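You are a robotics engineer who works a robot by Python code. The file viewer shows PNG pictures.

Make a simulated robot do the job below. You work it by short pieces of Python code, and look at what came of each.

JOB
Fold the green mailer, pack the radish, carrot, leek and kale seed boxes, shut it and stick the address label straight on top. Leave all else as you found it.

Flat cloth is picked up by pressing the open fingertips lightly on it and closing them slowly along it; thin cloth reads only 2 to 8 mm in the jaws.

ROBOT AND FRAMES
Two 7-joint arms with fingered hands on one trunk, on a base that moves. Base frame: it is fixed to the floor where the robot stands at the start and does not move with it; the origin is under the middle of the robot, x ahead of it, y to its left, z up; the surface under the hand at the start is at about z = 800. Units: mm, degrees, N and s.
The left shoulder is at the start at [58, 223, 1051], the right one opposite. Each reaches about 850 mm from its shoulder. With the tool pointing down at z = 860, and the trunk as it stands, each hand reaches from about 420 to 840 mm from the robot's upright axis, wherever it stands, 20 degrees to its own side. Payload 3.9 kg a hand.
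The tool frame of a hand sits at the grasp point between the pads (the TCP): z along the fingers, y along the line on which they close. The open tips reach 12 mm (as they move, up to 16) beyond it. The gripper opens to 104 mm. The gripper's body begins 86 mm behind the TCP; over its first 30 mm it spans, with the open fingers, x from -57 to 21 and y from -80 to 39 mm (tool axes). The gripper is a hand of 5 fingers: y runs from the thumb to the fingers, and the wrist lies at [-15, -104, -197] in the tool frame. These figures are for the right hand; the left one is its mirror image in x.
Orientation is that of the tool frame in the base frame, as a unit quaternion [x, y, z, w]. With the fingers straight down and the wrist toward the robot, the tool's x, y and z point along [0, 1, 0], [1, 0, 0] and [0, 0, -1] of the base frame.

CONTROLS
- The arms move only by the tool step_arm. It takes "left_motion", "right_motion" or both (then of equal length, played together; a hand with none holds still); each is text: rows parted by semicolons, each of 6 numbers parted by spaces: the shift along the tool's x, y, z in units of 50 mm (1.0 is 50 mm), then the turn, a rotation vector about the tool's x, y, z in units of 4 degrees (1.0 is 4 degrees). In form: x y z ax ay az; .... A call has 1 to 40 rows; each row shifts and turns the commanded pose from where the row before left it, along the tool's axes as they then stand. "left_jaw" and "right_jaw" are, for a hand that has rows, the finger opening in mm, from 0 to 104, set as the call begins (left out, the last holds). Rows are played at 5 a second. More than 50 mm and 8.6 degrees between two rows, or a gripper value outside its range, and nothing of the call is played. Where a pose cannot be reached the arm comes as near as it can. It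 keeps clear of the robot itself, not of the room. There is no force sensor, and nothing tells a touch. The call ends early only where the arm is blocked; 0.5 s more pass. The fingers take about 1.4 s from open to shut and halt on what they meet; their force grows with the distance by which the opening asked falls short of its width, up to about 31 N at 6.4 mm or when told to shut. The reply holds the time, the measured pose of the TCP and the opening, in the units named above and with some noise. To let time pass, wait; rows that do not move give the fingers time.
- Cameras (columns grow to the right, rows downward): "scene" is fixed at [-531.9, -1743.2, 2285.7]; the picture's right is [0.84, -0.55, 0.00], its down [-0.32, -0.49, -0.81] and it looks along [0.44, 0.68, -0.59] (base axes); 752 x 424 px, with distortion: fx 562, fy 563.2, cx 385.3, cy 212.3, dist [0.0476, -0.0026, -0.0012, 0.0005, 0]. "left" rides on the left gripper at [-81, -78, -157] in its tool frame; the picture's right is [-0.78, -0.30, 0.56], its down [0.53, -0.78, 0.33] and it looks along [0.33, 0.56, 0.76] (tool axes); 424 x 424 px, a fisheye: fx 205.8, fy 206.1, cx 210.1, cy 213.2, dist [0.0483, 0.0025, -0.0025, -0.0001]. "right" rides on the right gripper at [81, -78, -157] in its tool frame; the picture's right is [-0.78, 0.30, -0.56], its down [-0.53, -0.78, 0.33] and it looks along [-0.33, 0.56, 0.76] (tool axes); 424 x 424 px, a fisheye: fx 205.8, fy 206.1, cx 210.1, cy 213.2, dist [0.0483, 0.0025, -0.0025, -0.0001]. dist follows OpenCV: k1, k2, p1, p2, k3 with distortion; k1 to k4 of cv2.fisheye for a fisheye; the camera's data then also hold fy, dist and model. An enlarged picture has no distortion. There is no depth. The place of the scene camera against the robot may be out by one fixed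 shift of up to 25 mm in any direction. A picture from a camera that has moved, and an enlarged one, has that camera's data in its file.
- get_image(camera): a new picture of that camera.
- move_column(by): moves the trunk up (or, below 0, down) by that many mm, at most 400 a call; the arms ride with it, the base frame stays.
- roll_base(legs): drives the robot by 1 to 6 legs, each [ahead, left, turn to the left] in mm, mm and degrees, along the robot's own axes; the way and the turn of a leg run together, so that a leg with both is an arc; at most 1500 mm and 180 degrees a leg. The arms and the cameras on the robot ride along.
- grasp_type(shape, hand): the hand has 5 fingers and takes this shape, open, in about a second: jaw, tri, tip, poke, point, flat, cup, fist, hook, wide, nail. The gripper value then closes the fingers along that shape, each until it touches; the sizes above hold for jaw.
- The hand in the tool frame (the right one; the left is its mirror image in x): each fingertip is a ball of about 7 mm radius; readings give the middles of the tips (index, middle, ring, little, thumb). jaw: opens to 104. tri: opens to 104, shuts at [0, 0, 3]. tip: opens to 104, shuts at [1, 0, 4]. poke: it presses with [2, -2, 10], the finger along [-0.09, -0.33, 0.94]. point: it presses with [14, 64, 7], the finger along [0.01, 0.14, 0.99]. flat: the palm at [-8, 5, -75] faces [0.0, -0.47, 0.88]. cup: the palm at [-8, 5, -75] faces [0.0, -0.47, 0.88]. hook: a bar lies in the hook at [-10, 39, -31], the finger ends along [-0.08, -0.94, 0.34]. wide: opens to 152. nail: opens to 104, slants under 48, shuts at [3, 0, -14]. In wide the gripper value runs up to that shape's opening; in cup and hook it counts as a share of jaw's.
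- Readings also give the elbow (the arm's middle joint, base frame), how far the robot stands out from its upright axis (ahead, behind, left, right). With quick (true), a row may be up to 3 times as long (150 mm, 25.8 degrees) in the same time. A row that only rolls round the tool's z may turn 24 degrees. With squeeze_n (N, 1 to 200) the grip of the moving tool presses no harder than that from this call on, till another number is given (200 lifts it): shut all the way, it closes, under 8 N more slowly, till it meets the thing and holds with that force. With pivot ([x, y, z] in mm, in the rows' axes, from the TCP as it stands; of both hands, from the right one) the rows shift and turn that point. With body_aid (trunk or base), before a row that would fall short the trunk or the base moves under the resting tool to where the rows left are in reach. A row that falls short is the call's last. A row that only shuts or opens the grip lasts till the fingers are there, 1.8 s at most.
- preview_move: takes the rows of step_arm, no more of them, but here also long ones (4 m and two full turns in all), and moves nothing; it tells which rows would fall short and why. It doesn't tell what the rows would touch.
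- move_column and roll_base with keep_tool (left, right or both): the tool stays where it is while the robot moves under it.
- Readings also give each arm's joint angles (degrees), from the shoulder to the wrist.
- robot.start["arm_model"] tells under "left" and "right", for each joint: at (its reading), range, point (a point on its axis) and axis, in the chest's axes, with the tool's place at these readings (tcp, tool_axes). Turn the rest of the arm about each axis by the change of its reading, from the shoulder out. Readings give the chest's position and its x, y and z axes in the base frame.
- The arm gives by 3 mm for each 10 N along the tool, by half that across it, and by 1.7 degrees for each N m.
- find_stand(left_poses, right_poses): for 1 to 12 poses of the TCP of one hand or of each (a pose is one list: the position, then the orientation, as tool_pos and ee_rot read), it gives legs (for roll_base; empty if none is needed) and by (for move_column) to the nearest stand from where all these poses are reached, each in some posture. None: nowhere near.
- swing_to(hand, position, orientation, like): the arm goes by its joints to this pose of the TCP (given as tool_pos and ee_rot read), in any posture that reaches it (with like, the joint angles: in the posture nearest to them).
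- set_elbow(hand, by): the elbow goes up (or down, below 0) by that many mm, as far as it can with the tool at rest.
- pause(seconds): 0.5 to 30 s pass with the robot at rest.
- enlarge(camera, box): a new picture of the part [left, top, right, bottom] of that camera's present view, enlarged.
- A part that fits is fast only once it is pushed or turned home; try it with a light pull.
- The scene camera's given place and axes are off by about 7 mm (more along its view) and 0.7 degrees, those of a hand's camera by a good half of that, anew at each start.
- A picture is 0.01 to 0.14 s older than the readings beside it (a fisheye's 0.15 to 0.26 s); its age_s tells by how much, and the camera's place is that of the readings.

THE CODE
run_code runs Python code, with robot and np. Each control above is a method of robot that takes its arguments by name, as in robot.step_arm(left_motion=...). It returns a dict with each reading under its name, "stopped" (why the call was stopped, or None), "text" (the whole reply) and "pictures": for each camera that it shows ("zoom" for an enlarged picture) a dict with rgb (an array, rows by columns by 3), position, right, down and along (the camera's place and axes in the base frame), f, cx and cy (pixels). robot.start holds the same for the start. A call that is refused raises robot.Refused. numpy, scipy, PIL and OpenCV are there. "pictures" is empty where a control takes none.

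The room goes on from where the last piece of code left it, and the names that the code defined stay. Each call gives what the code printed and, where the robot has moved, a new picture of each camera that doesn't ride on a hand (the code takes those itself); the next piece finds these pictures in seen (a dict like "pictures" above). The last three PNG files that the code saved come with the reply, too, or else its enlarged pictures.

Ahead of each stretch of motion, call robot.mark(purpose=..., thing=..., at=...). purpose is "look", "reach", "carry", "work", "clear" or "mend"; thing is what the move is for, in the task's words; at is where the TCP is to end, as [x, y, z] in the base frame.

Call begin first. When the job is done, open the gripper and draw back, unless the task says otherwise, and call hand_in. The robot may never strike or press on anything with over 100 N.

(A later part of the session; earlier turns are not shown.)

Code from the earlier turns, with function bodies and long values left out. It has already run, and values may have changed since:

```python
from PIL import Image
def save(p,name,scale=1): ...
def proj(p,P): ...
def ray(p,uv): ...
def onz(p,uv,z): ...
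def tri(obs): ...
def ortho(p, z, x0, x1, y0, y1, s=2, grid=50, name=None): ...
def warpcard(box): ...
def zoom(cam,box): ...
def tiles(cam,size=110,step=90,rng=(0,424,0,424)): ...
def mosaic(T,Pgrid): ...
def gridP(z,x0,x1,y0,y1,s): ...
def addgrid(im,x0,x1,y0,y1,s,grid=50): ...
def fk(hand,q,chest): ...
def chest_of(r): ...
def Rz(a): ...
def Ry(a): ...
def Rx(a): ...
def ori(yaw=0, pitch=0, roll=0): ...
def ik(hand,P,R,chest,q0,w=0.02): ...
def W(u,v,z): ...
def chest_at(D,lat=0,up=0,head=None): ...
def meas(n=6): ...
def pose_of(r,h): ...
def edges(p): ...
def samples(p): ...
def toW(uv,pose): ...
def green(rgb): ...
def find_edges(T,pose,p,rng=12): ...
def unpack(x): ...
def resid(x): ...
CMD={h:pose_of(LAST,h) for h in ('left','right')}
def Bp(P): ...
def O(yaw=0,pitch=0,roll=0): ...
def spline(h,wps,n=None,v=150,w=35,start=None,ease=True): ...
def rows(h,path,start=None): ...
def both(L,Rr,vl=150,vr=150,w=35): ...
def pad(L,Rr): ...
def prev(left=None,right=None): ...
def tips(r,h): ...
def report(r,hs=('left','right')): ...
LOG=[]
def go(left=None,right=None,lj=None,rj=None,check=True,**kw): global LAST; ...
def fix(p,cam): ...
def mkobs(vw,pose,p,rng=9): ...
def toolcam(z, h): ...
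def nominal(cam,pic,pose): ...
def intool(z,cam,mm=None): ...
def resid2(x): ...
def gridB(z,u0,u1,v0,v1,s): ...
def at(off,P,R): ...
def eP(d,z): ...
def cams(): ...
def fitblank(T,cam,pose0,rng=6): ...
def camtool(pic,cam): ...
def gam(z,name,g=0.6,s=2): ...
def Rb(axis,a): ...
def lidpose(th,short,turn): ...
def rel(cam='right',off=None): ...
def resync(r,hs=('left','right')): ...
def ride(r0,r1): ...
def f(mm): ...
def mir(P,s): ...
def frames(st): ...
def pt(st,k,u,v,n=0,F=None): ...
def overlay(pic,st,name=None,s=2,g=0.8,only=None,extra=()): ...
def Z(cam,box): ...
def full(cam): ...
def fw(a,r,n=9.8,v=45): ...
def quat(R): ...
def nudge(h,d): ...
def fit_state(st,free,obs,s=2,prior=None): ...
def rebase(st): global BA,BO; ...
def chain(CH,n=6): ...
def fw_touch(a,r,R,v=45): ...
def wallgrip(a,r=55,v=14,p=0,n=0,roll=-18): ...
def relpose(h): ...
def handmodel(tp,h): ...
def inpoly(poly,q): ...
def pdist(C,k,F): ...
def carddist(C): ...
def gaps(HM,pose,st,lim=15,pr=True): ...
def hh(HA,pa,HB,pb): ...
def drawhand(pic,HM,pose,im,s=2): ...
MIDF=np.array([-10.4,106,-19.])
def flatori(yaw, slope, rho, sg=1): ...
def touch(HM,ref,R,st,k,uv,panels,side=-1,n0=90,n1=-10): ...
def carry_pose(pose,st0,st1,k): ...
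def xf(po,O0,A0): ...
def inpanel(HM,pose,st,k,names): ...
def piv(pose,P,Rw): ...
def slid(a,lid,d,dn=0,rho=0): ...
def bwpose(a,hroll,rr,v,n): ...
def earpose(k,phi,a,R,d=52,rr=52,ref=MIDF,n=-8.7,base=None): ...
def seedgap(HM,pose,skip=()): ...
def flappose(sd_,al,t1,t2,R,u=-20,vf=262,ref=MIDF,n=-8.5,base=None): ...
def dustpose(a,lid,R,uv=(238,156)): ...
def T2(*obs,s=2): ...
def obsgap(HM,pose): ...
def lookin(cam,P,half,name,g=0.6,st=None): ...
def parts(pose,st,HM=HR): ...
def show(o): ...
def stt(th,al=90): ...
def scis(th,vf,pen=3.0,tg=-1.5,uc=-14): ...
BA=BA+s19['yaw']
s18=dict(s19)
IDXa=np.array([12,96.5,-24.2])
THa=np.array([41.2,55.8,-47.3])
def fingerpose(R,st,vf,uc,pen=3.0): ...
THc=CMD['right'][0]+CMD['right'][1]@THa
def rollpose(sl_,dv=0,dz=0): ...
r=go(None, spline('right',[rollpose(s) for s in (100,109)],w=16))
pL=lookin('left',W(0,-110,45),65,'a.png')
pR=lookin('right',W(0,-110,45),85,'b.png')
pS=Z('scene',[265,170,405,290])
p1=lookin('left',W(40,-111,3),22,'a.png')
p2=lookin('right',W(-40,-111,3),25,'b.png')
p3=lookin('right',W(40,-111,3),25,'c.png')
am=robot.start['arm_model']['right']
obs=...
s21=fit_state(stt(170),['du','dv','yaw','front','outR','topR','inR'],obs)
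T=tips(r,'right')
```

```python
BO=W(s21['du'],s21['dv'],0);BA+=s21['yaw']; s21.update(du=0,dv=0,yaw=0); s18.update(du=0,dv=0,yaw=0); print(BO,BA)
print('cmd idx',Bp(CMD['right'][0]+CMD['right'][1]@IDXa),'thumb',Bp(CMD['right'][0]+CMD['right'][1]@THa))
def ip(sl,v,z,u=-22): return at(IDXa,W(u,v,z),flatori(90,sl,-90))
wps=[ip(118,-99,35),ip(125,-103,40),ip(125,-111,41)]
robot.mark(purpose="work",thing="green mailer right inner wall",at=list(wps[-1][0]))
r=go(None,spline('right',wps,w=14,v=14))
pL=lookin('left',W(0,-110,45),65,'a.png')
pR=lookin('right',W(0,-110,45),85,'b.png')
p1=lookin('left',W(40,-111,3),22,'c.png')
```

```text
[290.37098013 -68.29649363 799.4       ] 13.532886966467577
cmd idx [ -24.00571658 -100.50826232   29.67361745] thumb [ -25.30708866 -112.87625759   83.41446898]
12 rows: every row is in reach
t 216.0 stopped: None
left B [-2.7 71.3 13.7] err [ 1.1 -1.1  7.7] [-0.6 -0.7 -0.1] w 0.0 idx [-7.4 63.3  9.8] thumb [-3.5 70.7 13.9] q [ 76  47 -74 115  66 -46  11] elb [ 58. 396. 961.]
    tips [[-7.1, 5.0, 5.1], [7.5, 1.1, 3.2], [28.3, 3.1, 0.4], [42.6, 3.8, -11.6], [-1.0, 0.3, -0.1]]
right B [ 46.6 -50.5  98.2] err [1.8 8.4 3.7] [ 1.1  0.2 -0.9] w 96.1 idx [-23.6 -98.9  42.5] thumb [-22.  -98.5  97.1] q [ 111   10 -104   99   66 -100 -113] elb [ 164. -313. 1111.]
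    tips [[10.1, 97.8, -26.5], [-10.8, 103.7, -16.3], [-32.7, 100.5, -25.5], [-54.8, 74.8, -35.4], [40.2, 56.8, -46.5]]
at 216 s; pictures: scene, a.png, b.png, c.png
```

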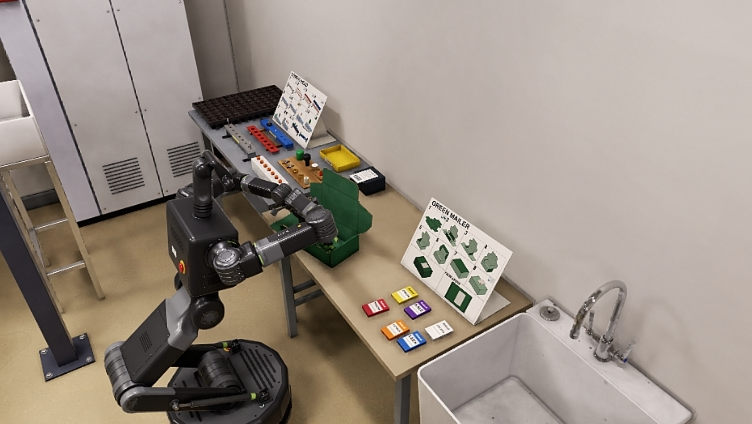

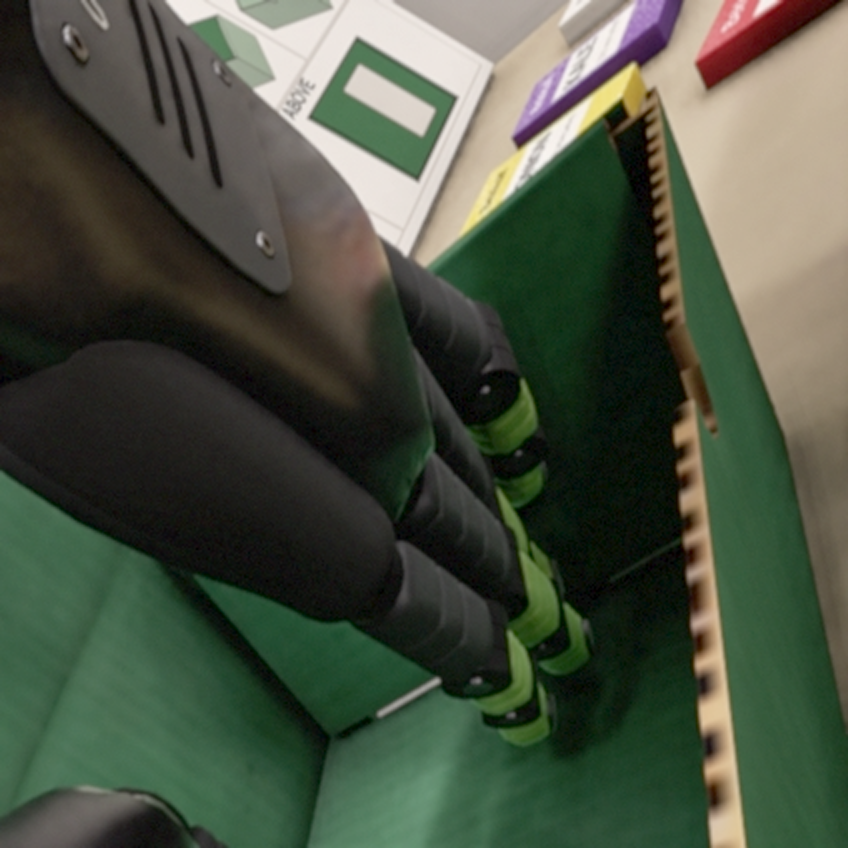

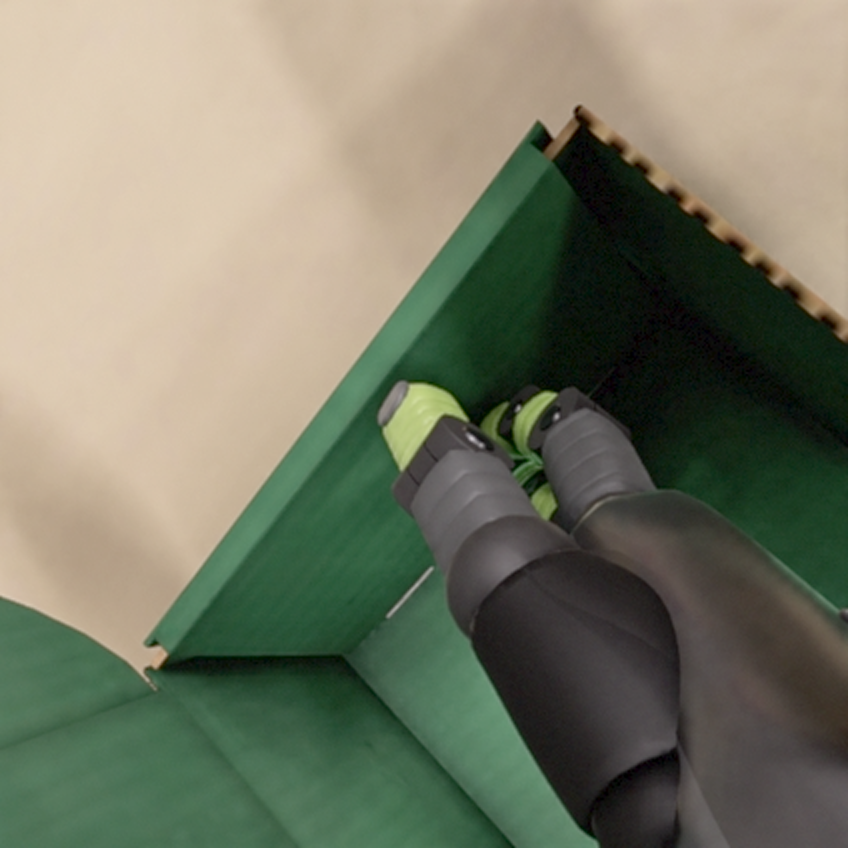

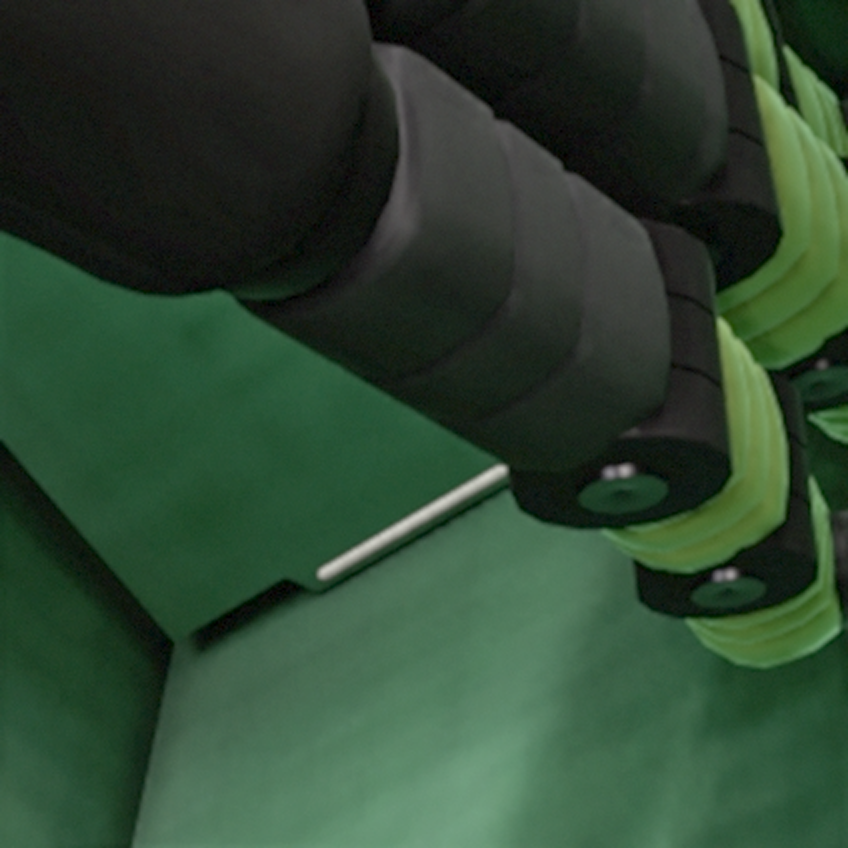

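```python
pS=Z('scene',[265,170,405,290])
obs=[(pR,'outR',(-78,-199.7),(540,122),0),(pL,'outR',(-78,-199.7),(619,104),0),(pR,'front',(-158,-115.6),(580,107),0),(pL,'front',(-158,-115.6),(653,90),0),
(pR,'inR',(74,-207),(165,655),-1),(pR,'inR',(71,-285.2),(343,655),-1.3),(pL,'inR',(71,-285.2),(331,737),-1.3),
(pR,'outR',(78,-199.7),(145,643),0),(pL,'front',(-158,-11),(677,325),0),(pL,'front',(-158,11),(684,408),0),(pL,'front',(-147,0),(711,428),0),
(pR,'inR',(52,-287.5),(388,616),-1.3),(pR,'inR',(29,-287.5),(432,568),-1.3),(pR,'inR',(-52,-287.5),(614,368),-1.3),(p1,'inR',(52,-287.5),(321,576),-1.3),(pL,'inR',(-29,-287.5),(610,580),-1.3)]
s22=fit_state(s21,['du','dv','yaw','front','outR','topR','inR'],obs)
overlay(pR,s22,'a.png',g=.5); overlay(pL,s22,'b.png',g=.5); overlay(pS,s22,'c.png',g=.7)
print(Bp(pt(s22,'inR',0,-288.5,0)))
```

```text
{'du': -2.6, 'dv': -4.9, 'yaw': 1.0, 'front': 84.4, 'outR': 89.1, 'topR': 85.2, 'inR': 81.7} res [-0.4 -1.   0.6  1.  -0.3 -1.8 -0.   0.2  1.1  0.1  1.9 -0.5 -1.6  0.1
  0.  -0.   0.   1.   0.1 -0.  -0.2  1.6 -0.4 -0.2 -0.3 -0.6 -0.4 -1.3
 -0.9  0.5 -0.7  0.6]
[ -0.88686545 -97.86859372   4.52532527]
at 216 s; pictures: a.png, b.png, c.png
```

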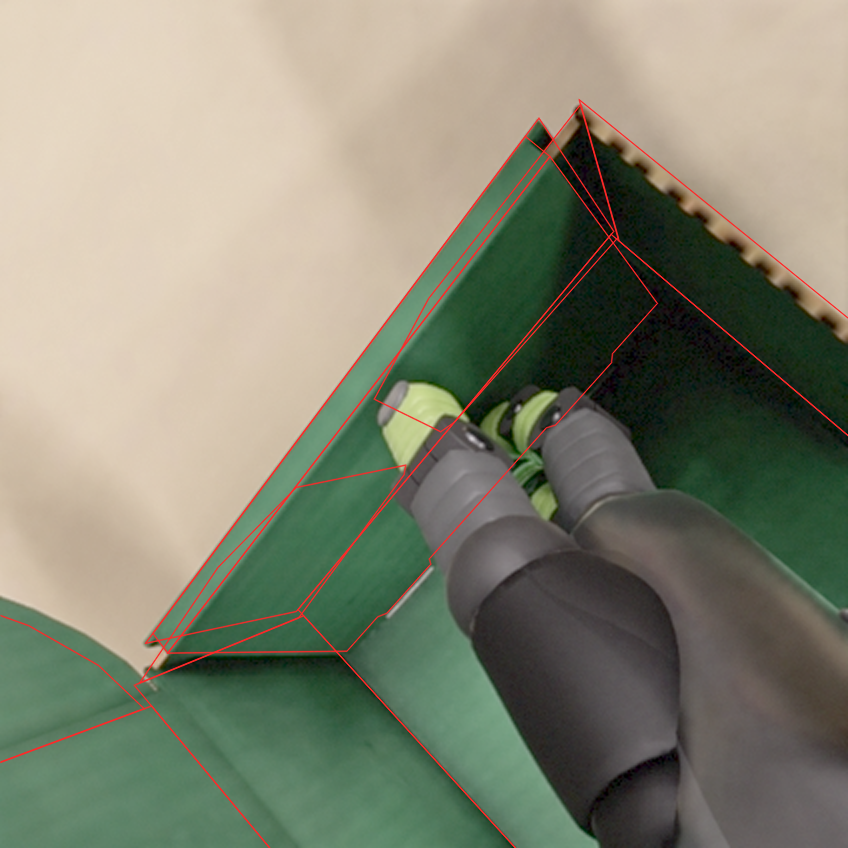

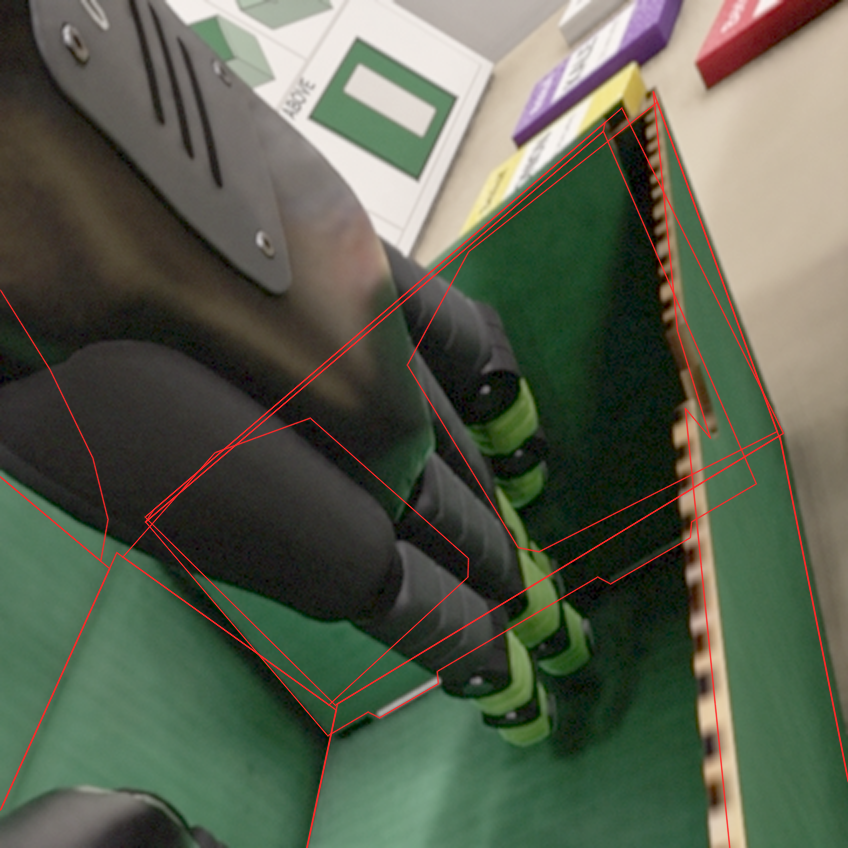

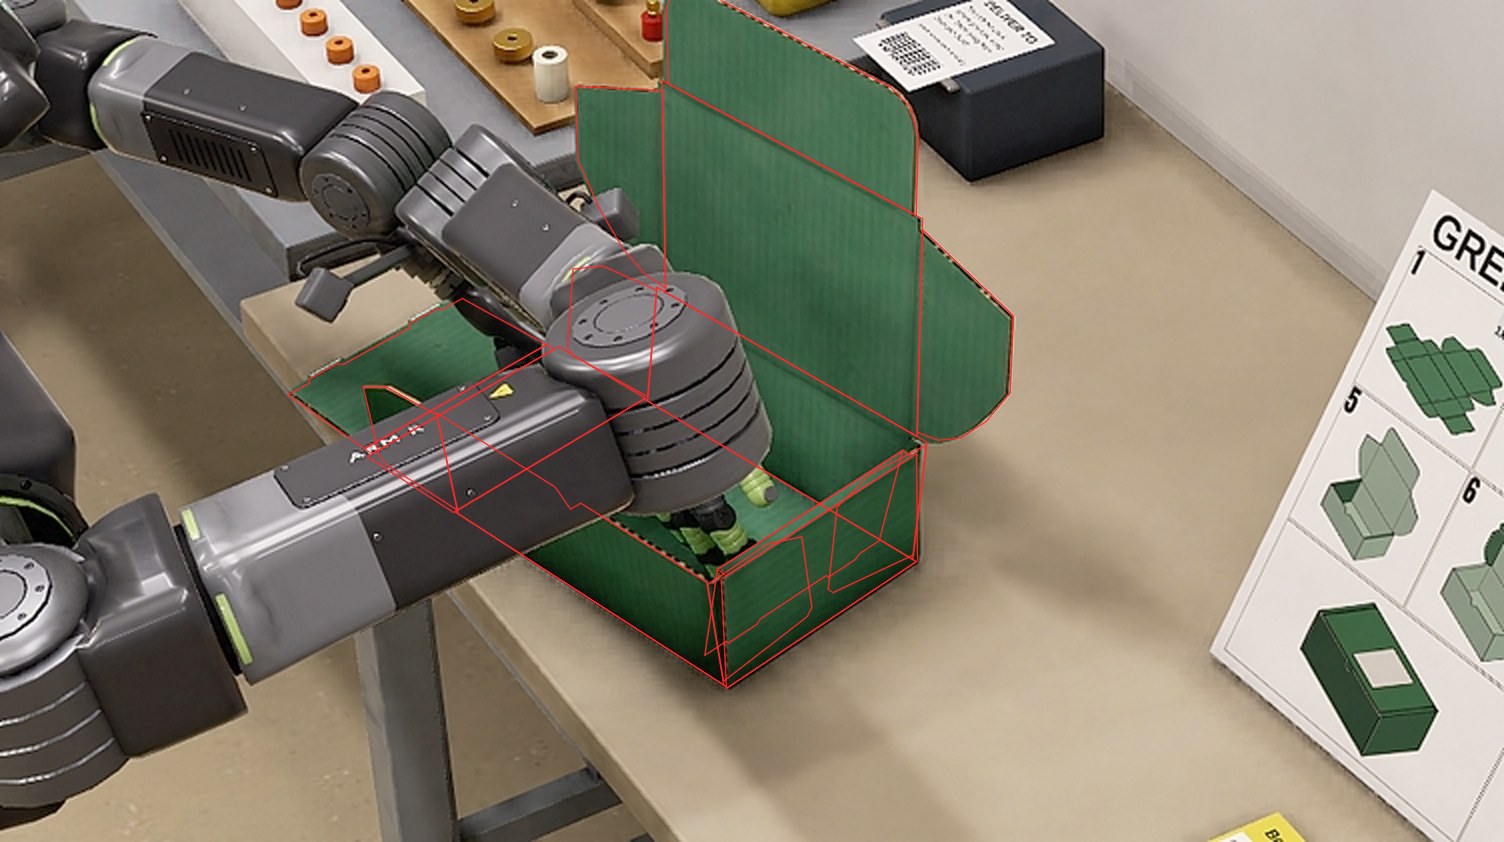

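```python
BO=W(s22['du'],s22['dv'],0);BA+=s22['yaw']; s22.update(du=0,dv=0,yaw=0); print(BO,BA)
pl,pr=CMD['left'],CMD['right']; print('cmd idx',Bp(pr[0]+pr[1]@IDXa))
def sh(p,d): return (p[0]+Rz(BA)@np.array(d,float),p[1])
Lr=[sh(pl,[0,0,-3]),sh(pl,[0,1,-6]),sh(pl,[0,2,-7])]+[sh(pl,[0,2+k*0.5,-7]) for k in range(1,6)]
Rr=[pr,pr,sh(pr,[0,-1,.5])]+[sh(pr,[0,-1-2*k,.5+0.8*k]) for k in range(1,6)]
robot.mark(purpose="work",thing="green mailer right inner wall",at=list(Rr[-1][0]))
r=go(Lr,Rr)
pL=lookin('left',W(0,-110,45),65,'a.png',st=s22)
pR=lookin('right',W(0,-110,45),85,'b.png',st=s22)
p1=lookin('left',W(40,-111,3),22,'c.png')
```

```text
[289.02185568 -73.62323924 799.4       ] 14.562363260471283
cmd idx [ -21.3456557  -105.77040739   41.        ]
8 rows: every row is in reach
t 218.2 stopped: None
left B [ 1.  78.8 13.8] err [ 0.8 -3.  14.8] [-1.2 -1.3 -0.1] w 0.0 idx [-4.1 68.7 10.5] thumb [ 0.2 76.4 14.8] q [ 76  48 -74 116  66 -45  10] elb [ 55. 395. 959.]
    tips [[-8.0, 7.0, 5.0], [6.6, 3.3, 2.1], [28.3, 3.1, 0.4], [42.6, 3.8, -11.6], [-1.5, 2.2, -0.5]]
right B [ 49.  -56.   99.5] err [2.6 9.9 0.5] [ 1.8  0.3 -1.5] w 0.0 idx [ -16.4 -100.6   43. ] thumb [ -20.9 -102.1   97.7] q [ 113   12 -105  100   67  -99 -113] elb [ 159. -325. 1116.]
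    tips [[8.9, 94.4, -21.6], [-11.0, 107.2, -20.2], [-32.7, 100.5, -25.5], [-54.8, 74.8, -35.4], [40.2, 56.8, -46.5]]
at 218 s; pictures: scene, a.png, b.png, c.png
```

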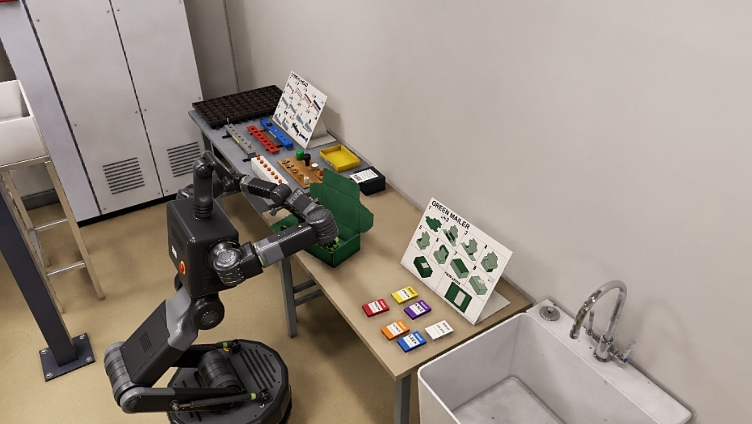

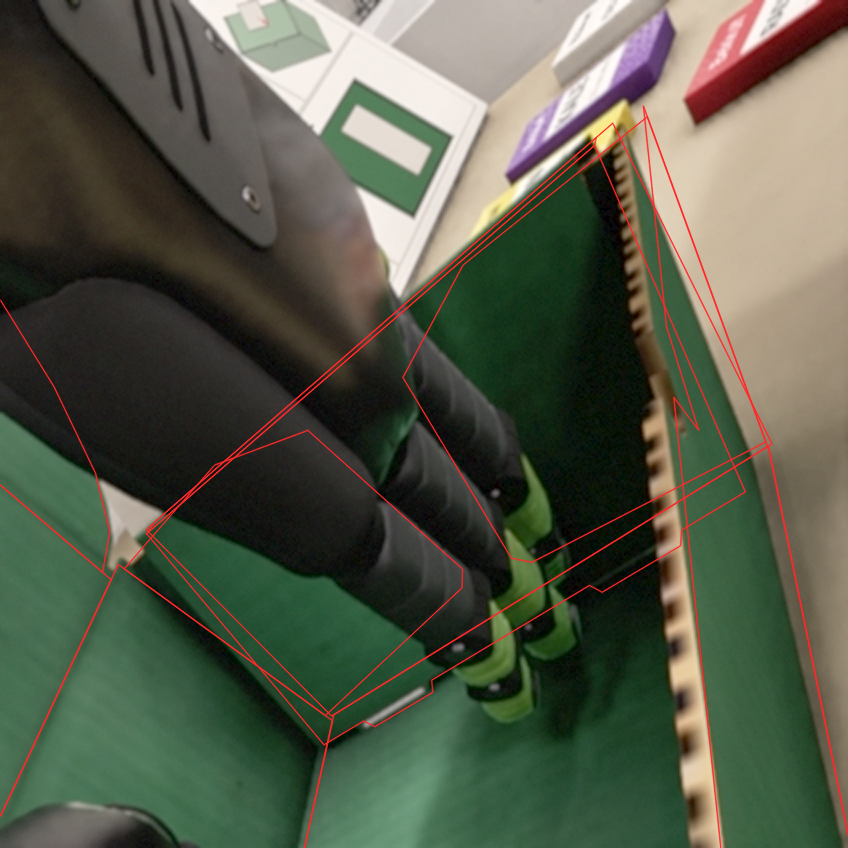

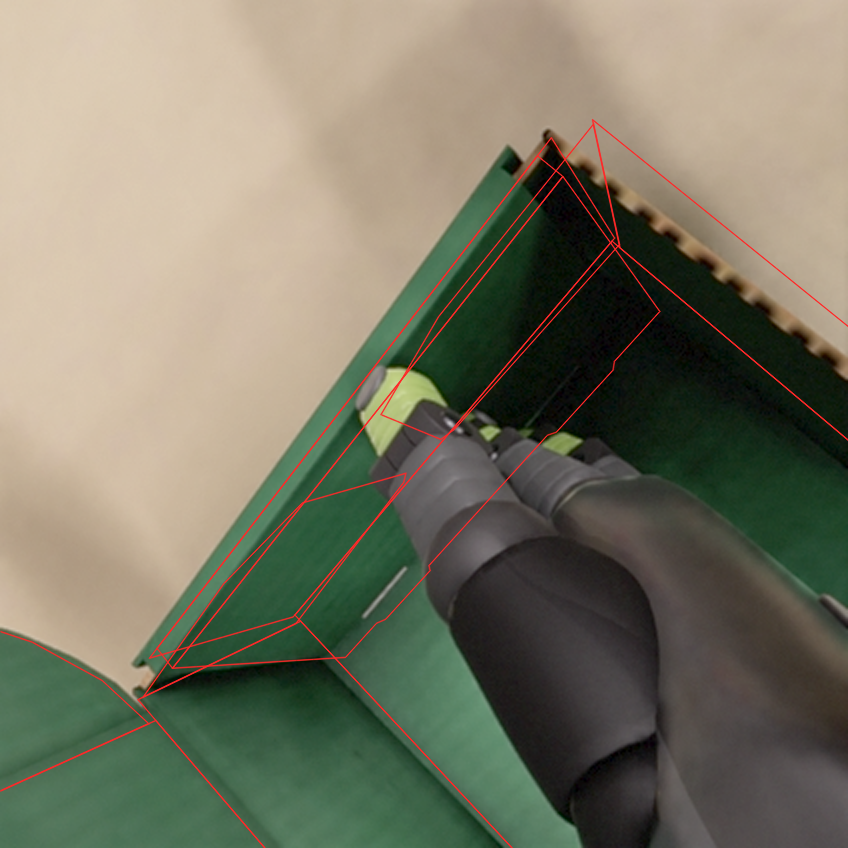

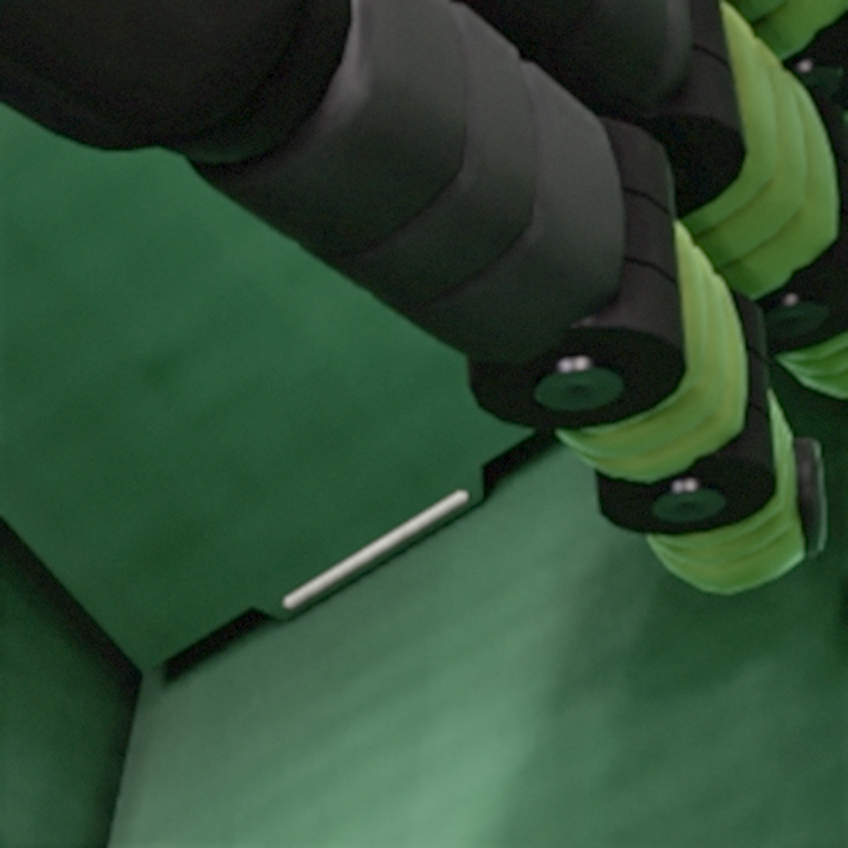

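```python
print(r['text'])
obs=[(pR,'outR',(-78,-199.7),(508,147),0),(pL,'outR',(-78,-199.7),(589,137),0),(pR,'front',(-158,-115.6),(548,131),0),(pL,'front',(-158,-115.6),(620,128),0),
(pR,'inR',(74,-207),(157,675),-1),(pR,'inR',(71,-285.2),(327,660),-1.3),(pL,'inR',(71,-285.2),(325,743),-1.3),
(pR,'outR',(78,-199.7),(133,662),0),(pL,'front',(-158,-11),(645,335),0),(pL,'front',(-158,11),(655,410),0),(pL,'front',(-147,0),(682,430),0),
(pR,'inR',(52,-287.5),(364,616),-1.3),(pR,'inR',(29,-287.5),(405,568),-1.3),(pR,'inR',(-52,-287.5),(579,368),-1.3),(p1,'inR',(52,-287.5),(287,603),-1.3),(p1,'inR',(29,-287.5),(464,495),-1.3),(pL,'inR',(-29,-287.5),(596,588),-1.3)]
s23=fit_state(s22,['du','dv','yaw','front','outR','topR','inR','roll','dz'],obs)
overlay(pR,s23,'a.png',g=.5); overlay(pL,s23,'b.png',g=.5)
pS=Z('scene',[265,170,405,290]);overlay(pS,s23,'c.png',g=.7)
```

```text
clock: 218.2
left_tool_pos: [270.2, 2.9, 813.2]
left_ee_rot: [0.953, 0.277, 0.037, 0.113]
left_grip_width: 0.0
left_shape: jaw
left_fingertips: [[-8.0, 7.0, 5.0], [6.6, 3.3, 2.1], [28.3, 3.1, 0.4], [42.6, 3.8, -11.6], [-1.5, 2.2, -0.5]]
left_joint angles: [75.7, 48.1, -73.8, 115.9, 66.5, -45.0, 10.3]
left_elbow: [54.8, 395.1, 958.8]
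right_tool_pos: [350.5, -115.5, 898.9]
right_ee_rot: [0.731, -0.403, 0.501, -0.23]
right_grip_width: 0.0
right_shape: flat
right_fingertips: [[8.9, 94.4, -21.6], [-11.0, 107.2, -20.2], [-32.7, 100.5, -25.5], [-54.8, 74.8, -35.4], [40.2, 56.8, -46.5]]
right_joint angles: [112.6, 11.5, -105.0, 99.6, 67.0, -99.0, -112.7]
right_elbow: [158.7, -325.4, 1116.4]
left joints allow a turn about the tool's z of: [160.0, -90.0]
right joints allow a turn about the tool's z of: [220.0, -100.0]
trunk travel left (down, up): [-174.0, 217.0]
robot x, y, heading: [-216.0, -57.0, 0.1]
stands out: [544.0, 425.0, 526.0, 327.0]
chest position: [-196.4, -54.0, 1055.7]
chest axes: [[0.9857, 0.0019, -0.1684], [-0.0022, 1.0, -0.0016], [0.1684, 0.002, 0.9857]]
{'du': 3.3, 'dv': -4.9, 'yaw': 1.3, 'front': 84.7, 'outR': 88.5, 'topR': 92.7, 'inR': 76.8, 'roll': -0.4, 'dz': -2.0} res [-0.1 -0.4  0.5  0.6  0.1  0.2 -0.4 -0.8  0.7 -0.4  0.5 -1.8 -1.9  0.9
  0.   0.   0.3  0.3  0.1 -1.  -0.4  0.9  0.3  0.1  0.6 -0.3 -0.1 -0.6
  0.6 -0.2  0.3 -0.1 -2.6  0.4]
at 218 s; pictures: a.png, b.png, c.png
```

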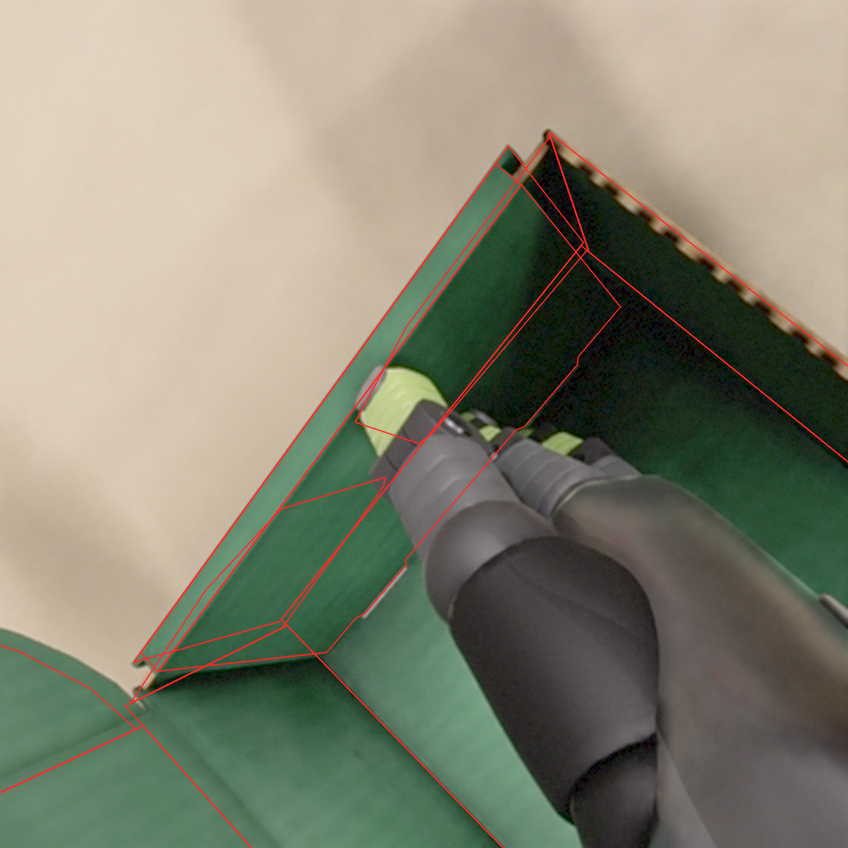

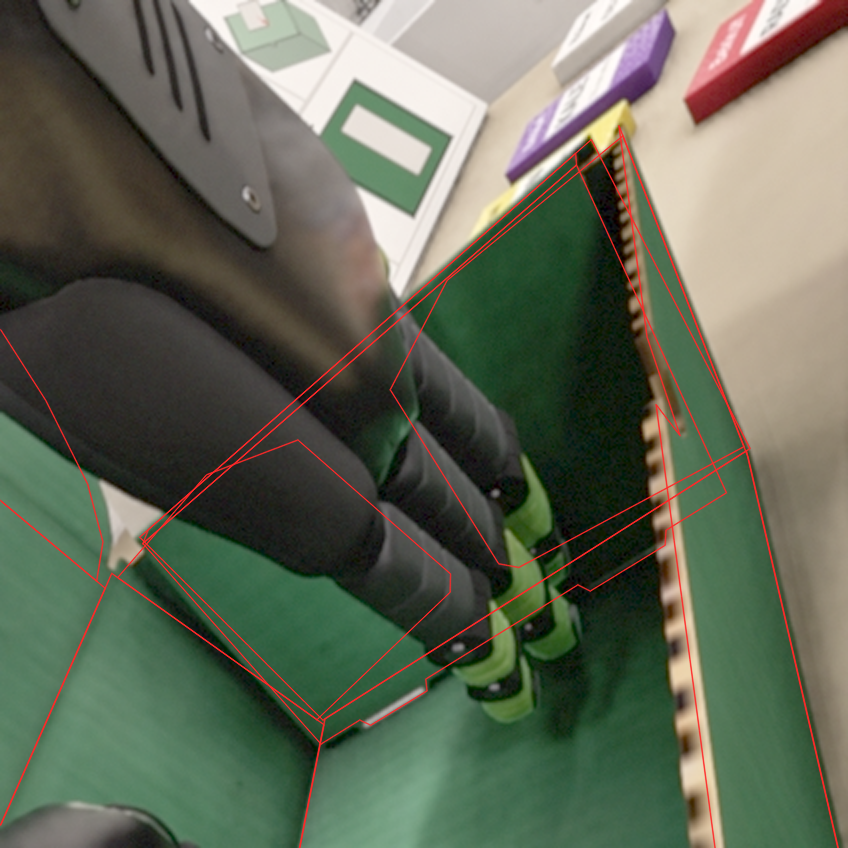

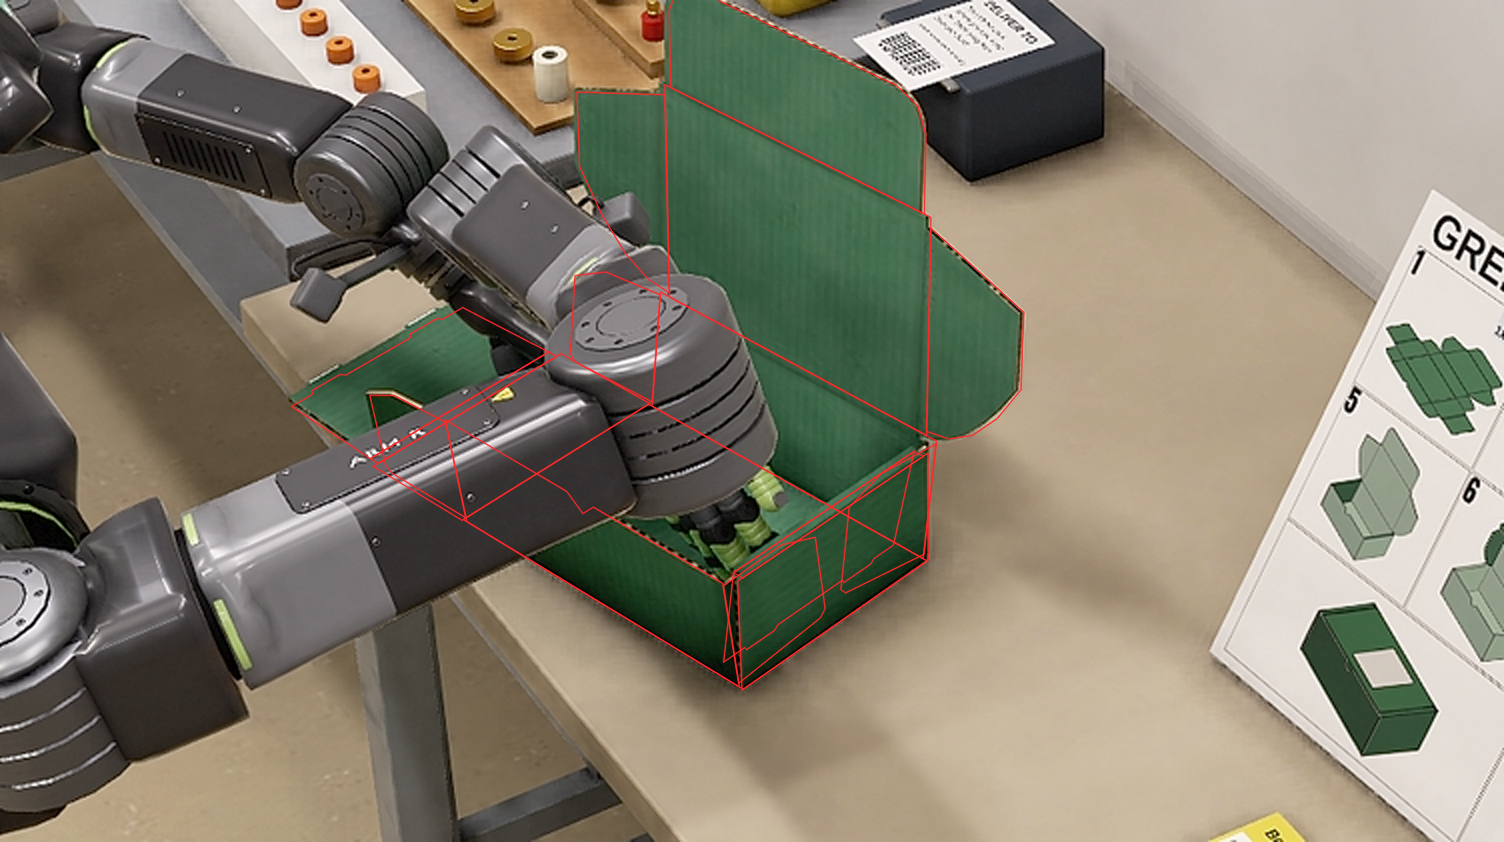

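```python
BO=W(s23['du'],s23['dv'],0);BA+=s23['yaw']; s23.update(du=0,dv=0,yaw=0,dz=0,roll=0); print(BO,BA)
def zz(cam,P,half,g=.5):
    p_=lookin(cam,P,half,'tmp.png',g=g); return p_,np.array(Image.open('tmp.png'))
q1,i1=zz('right',W(72,-97,4),14); q2,i2=zz('right',W(75,-116,82),14); q3,i3=zz('right',W(-77,-116,82),16,.4); q4,i4=zz('left',W(-74,-114,76),14,.35)
Image.fromarray(np.vstack([np.hstack([i1,i2]),np.hstack([i3,i4])])).resize((1400,1400)).save('a.png')
q5,i5=zz('left',W(68,-97,4),10,.45); q6,i6=zz('left',W(-45,-97,20),35,.3)
Image.fromarray(np.hstack([i5,i6])).save('b.png')
q7=Z('scene',[322,240,348,272]); save(q7,'c.png',1)
```

```text
[293.39392139 -77.50806819 799.4       ] 15.822569252021509
at 218 s; pictures: tmp.png, b.png, c.png
```

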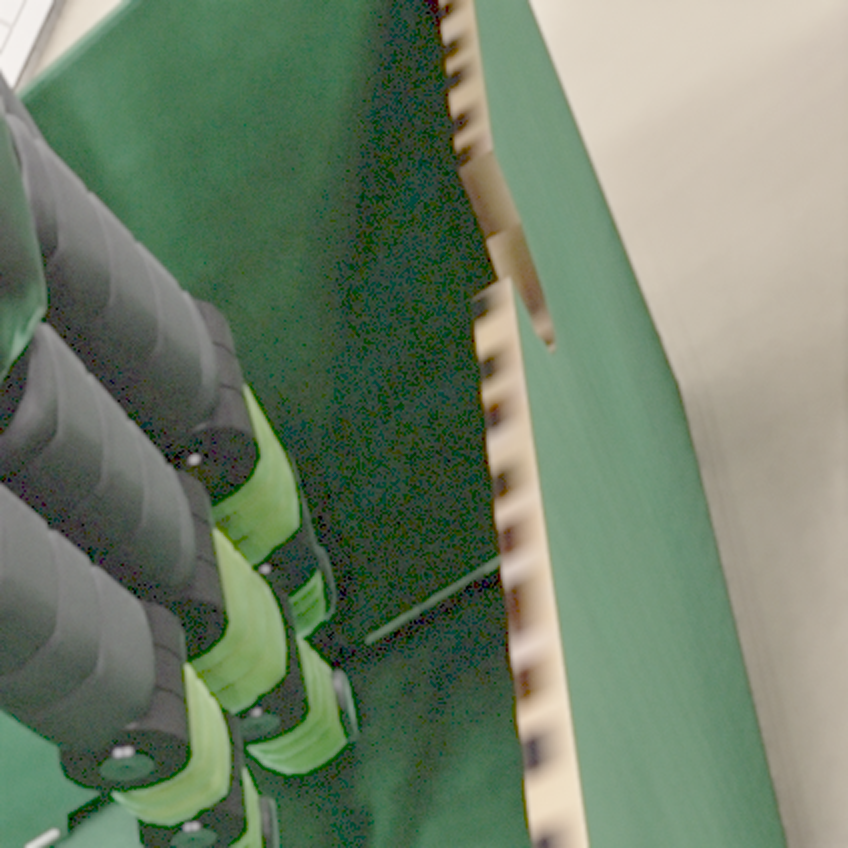

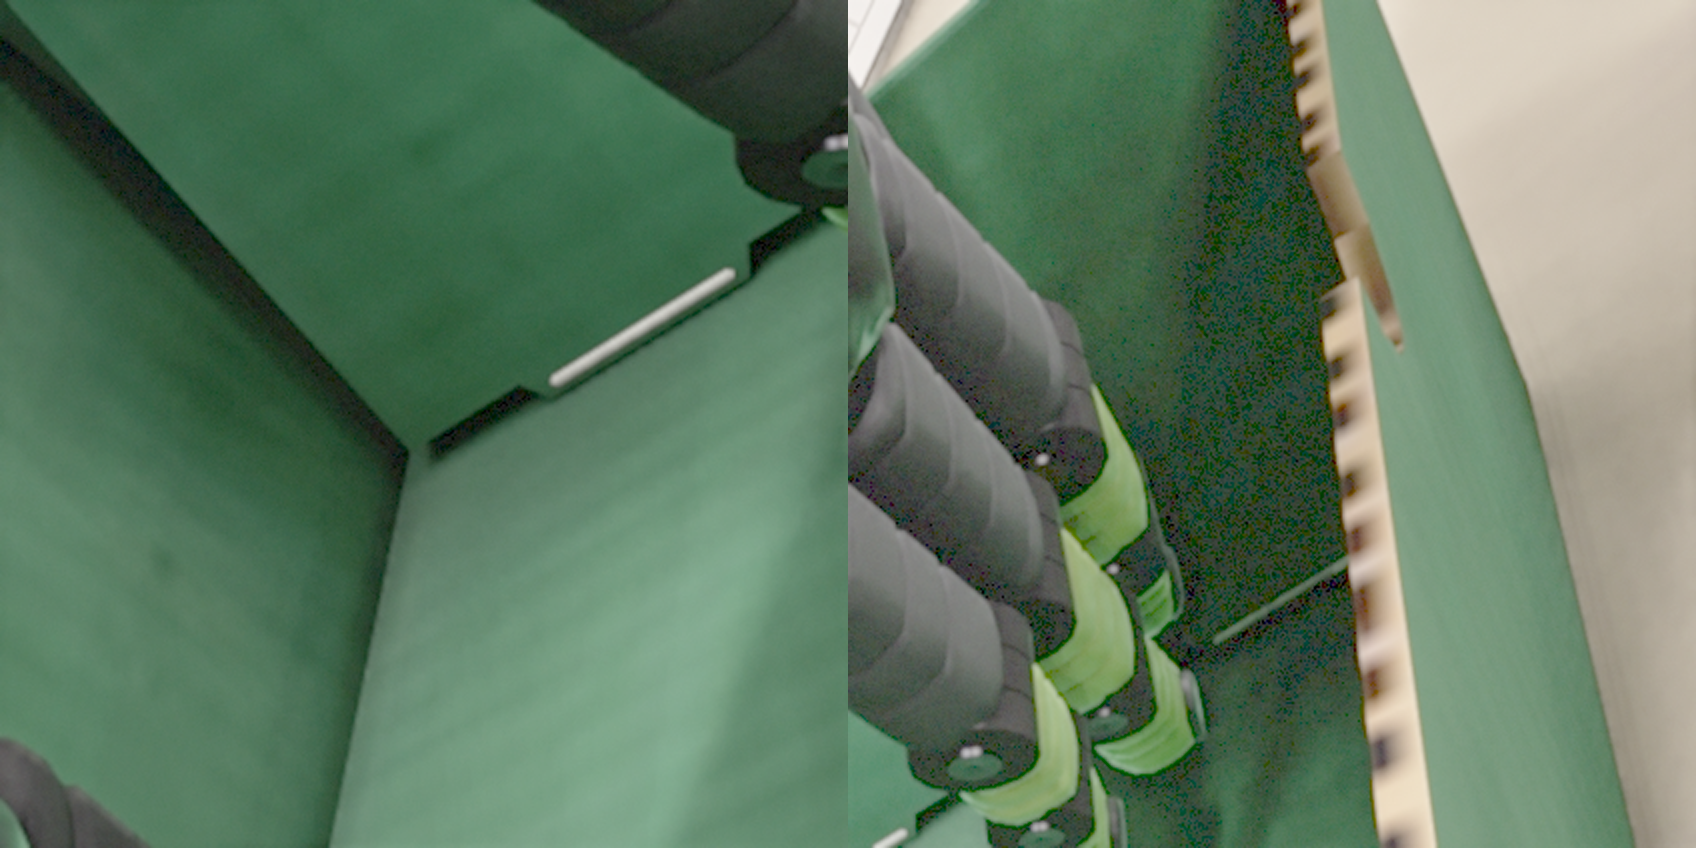

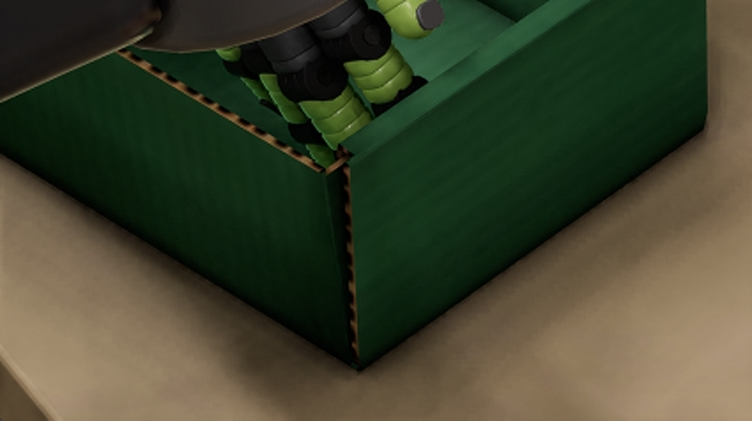

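View a.png

```text
The path a.png is not an absolute path, it should start with `/`. Maybe you meant /a.png?
```

```python
Image.fromarray(np.vstack([np.hstack([i1,i2]),np.hstack([i3,i4])])).resize((1400,1400)).save('d.png')
import os; print(os.getcwd())
```

```text
/workdir/runs/start0
at 218 s; pictures: d.png
```

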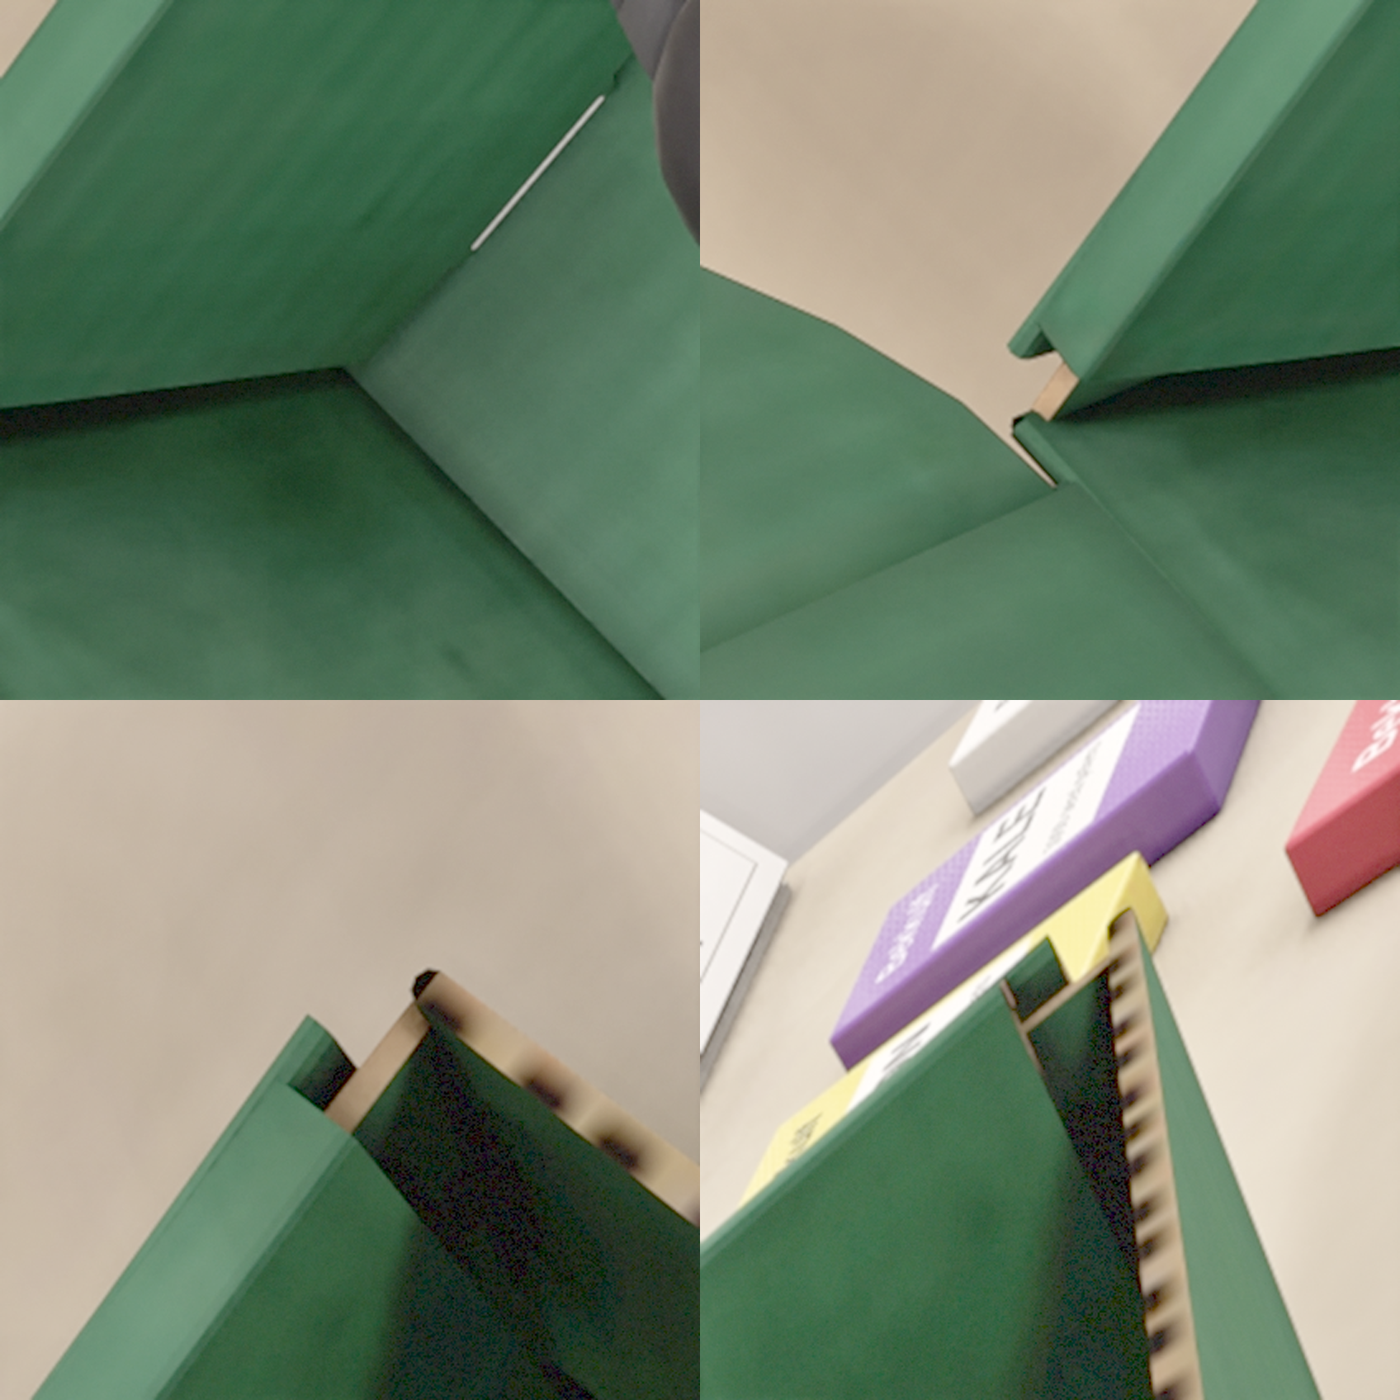

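```python
pl,pr=CMD['left'],CMD['right']; print('cmd idx',Bp(pr[0]+pr[1]@IDXa))
Rr=[sh(pr,d) for d in ([0,0,1.5],[0,0,3],[0,-.5,4.5],[0,-1.5,6],[0,-3,7],[0,-4.5,8],[0,-6,8.5],[0,-7,9],[0,-7,9],[0,-7,9])]
robot.mark(purpose="work",thing="green mailer right inner wall",at=list(Rr[-1][0]))
r=go(None,Rr)
p1=lookin('left',W(40,-111,3),22,'c.png')
pL=lookin('left',W(0,-110,45),65,'a.png',st=s23)
pR=lookin('right',W(0,-110,45),85,'b.png',st=s23)
```

```text
cmd idx [ -27.05579735 -111.34298969   45.5       ]
10 rows: every row is in reach
t 220.8 stopped: None
left B [-0.6 82.1 13.7] err [ 0.5 -4.6 14.7] [-1.2 -1.3 -0.1] w 0.0 idx [-6.  72.2 10.4] thumb [-1.5 79.7 14.7] q [ 76  48 -74 116  66 -45  10] elb [ 55. 395. 959.]
    tips [[-8.0, 7.0, 5.0], [6.6, 3.3, 2.1], [28.3, 3.1, 0.4], [42.6, 3.8, -11.6], [-1.5, 2.2, -0.5]]
right B [ 43.4 -60.7 109.1] err [1.6 8.2 1.1] [ 1.9  0.2 -1.2] w 0.0 idx [ -28.  -108.7   56.1] thumb [ -27.2 -105.6  107.1] q [ 114   13 -105  100   67  -99 -114] elb [ 155. -334. 1124.]
    tips [[15.0, 96.4, -26.3], [-11.0, 107.2, -20.2], [-32.7, 100.5, -25.5], [-54.8, 74.8, -35.4], [40.2, 56.8, -46.5]]
at 221 s; pictures: scene, c.png, a.png, b.png
```

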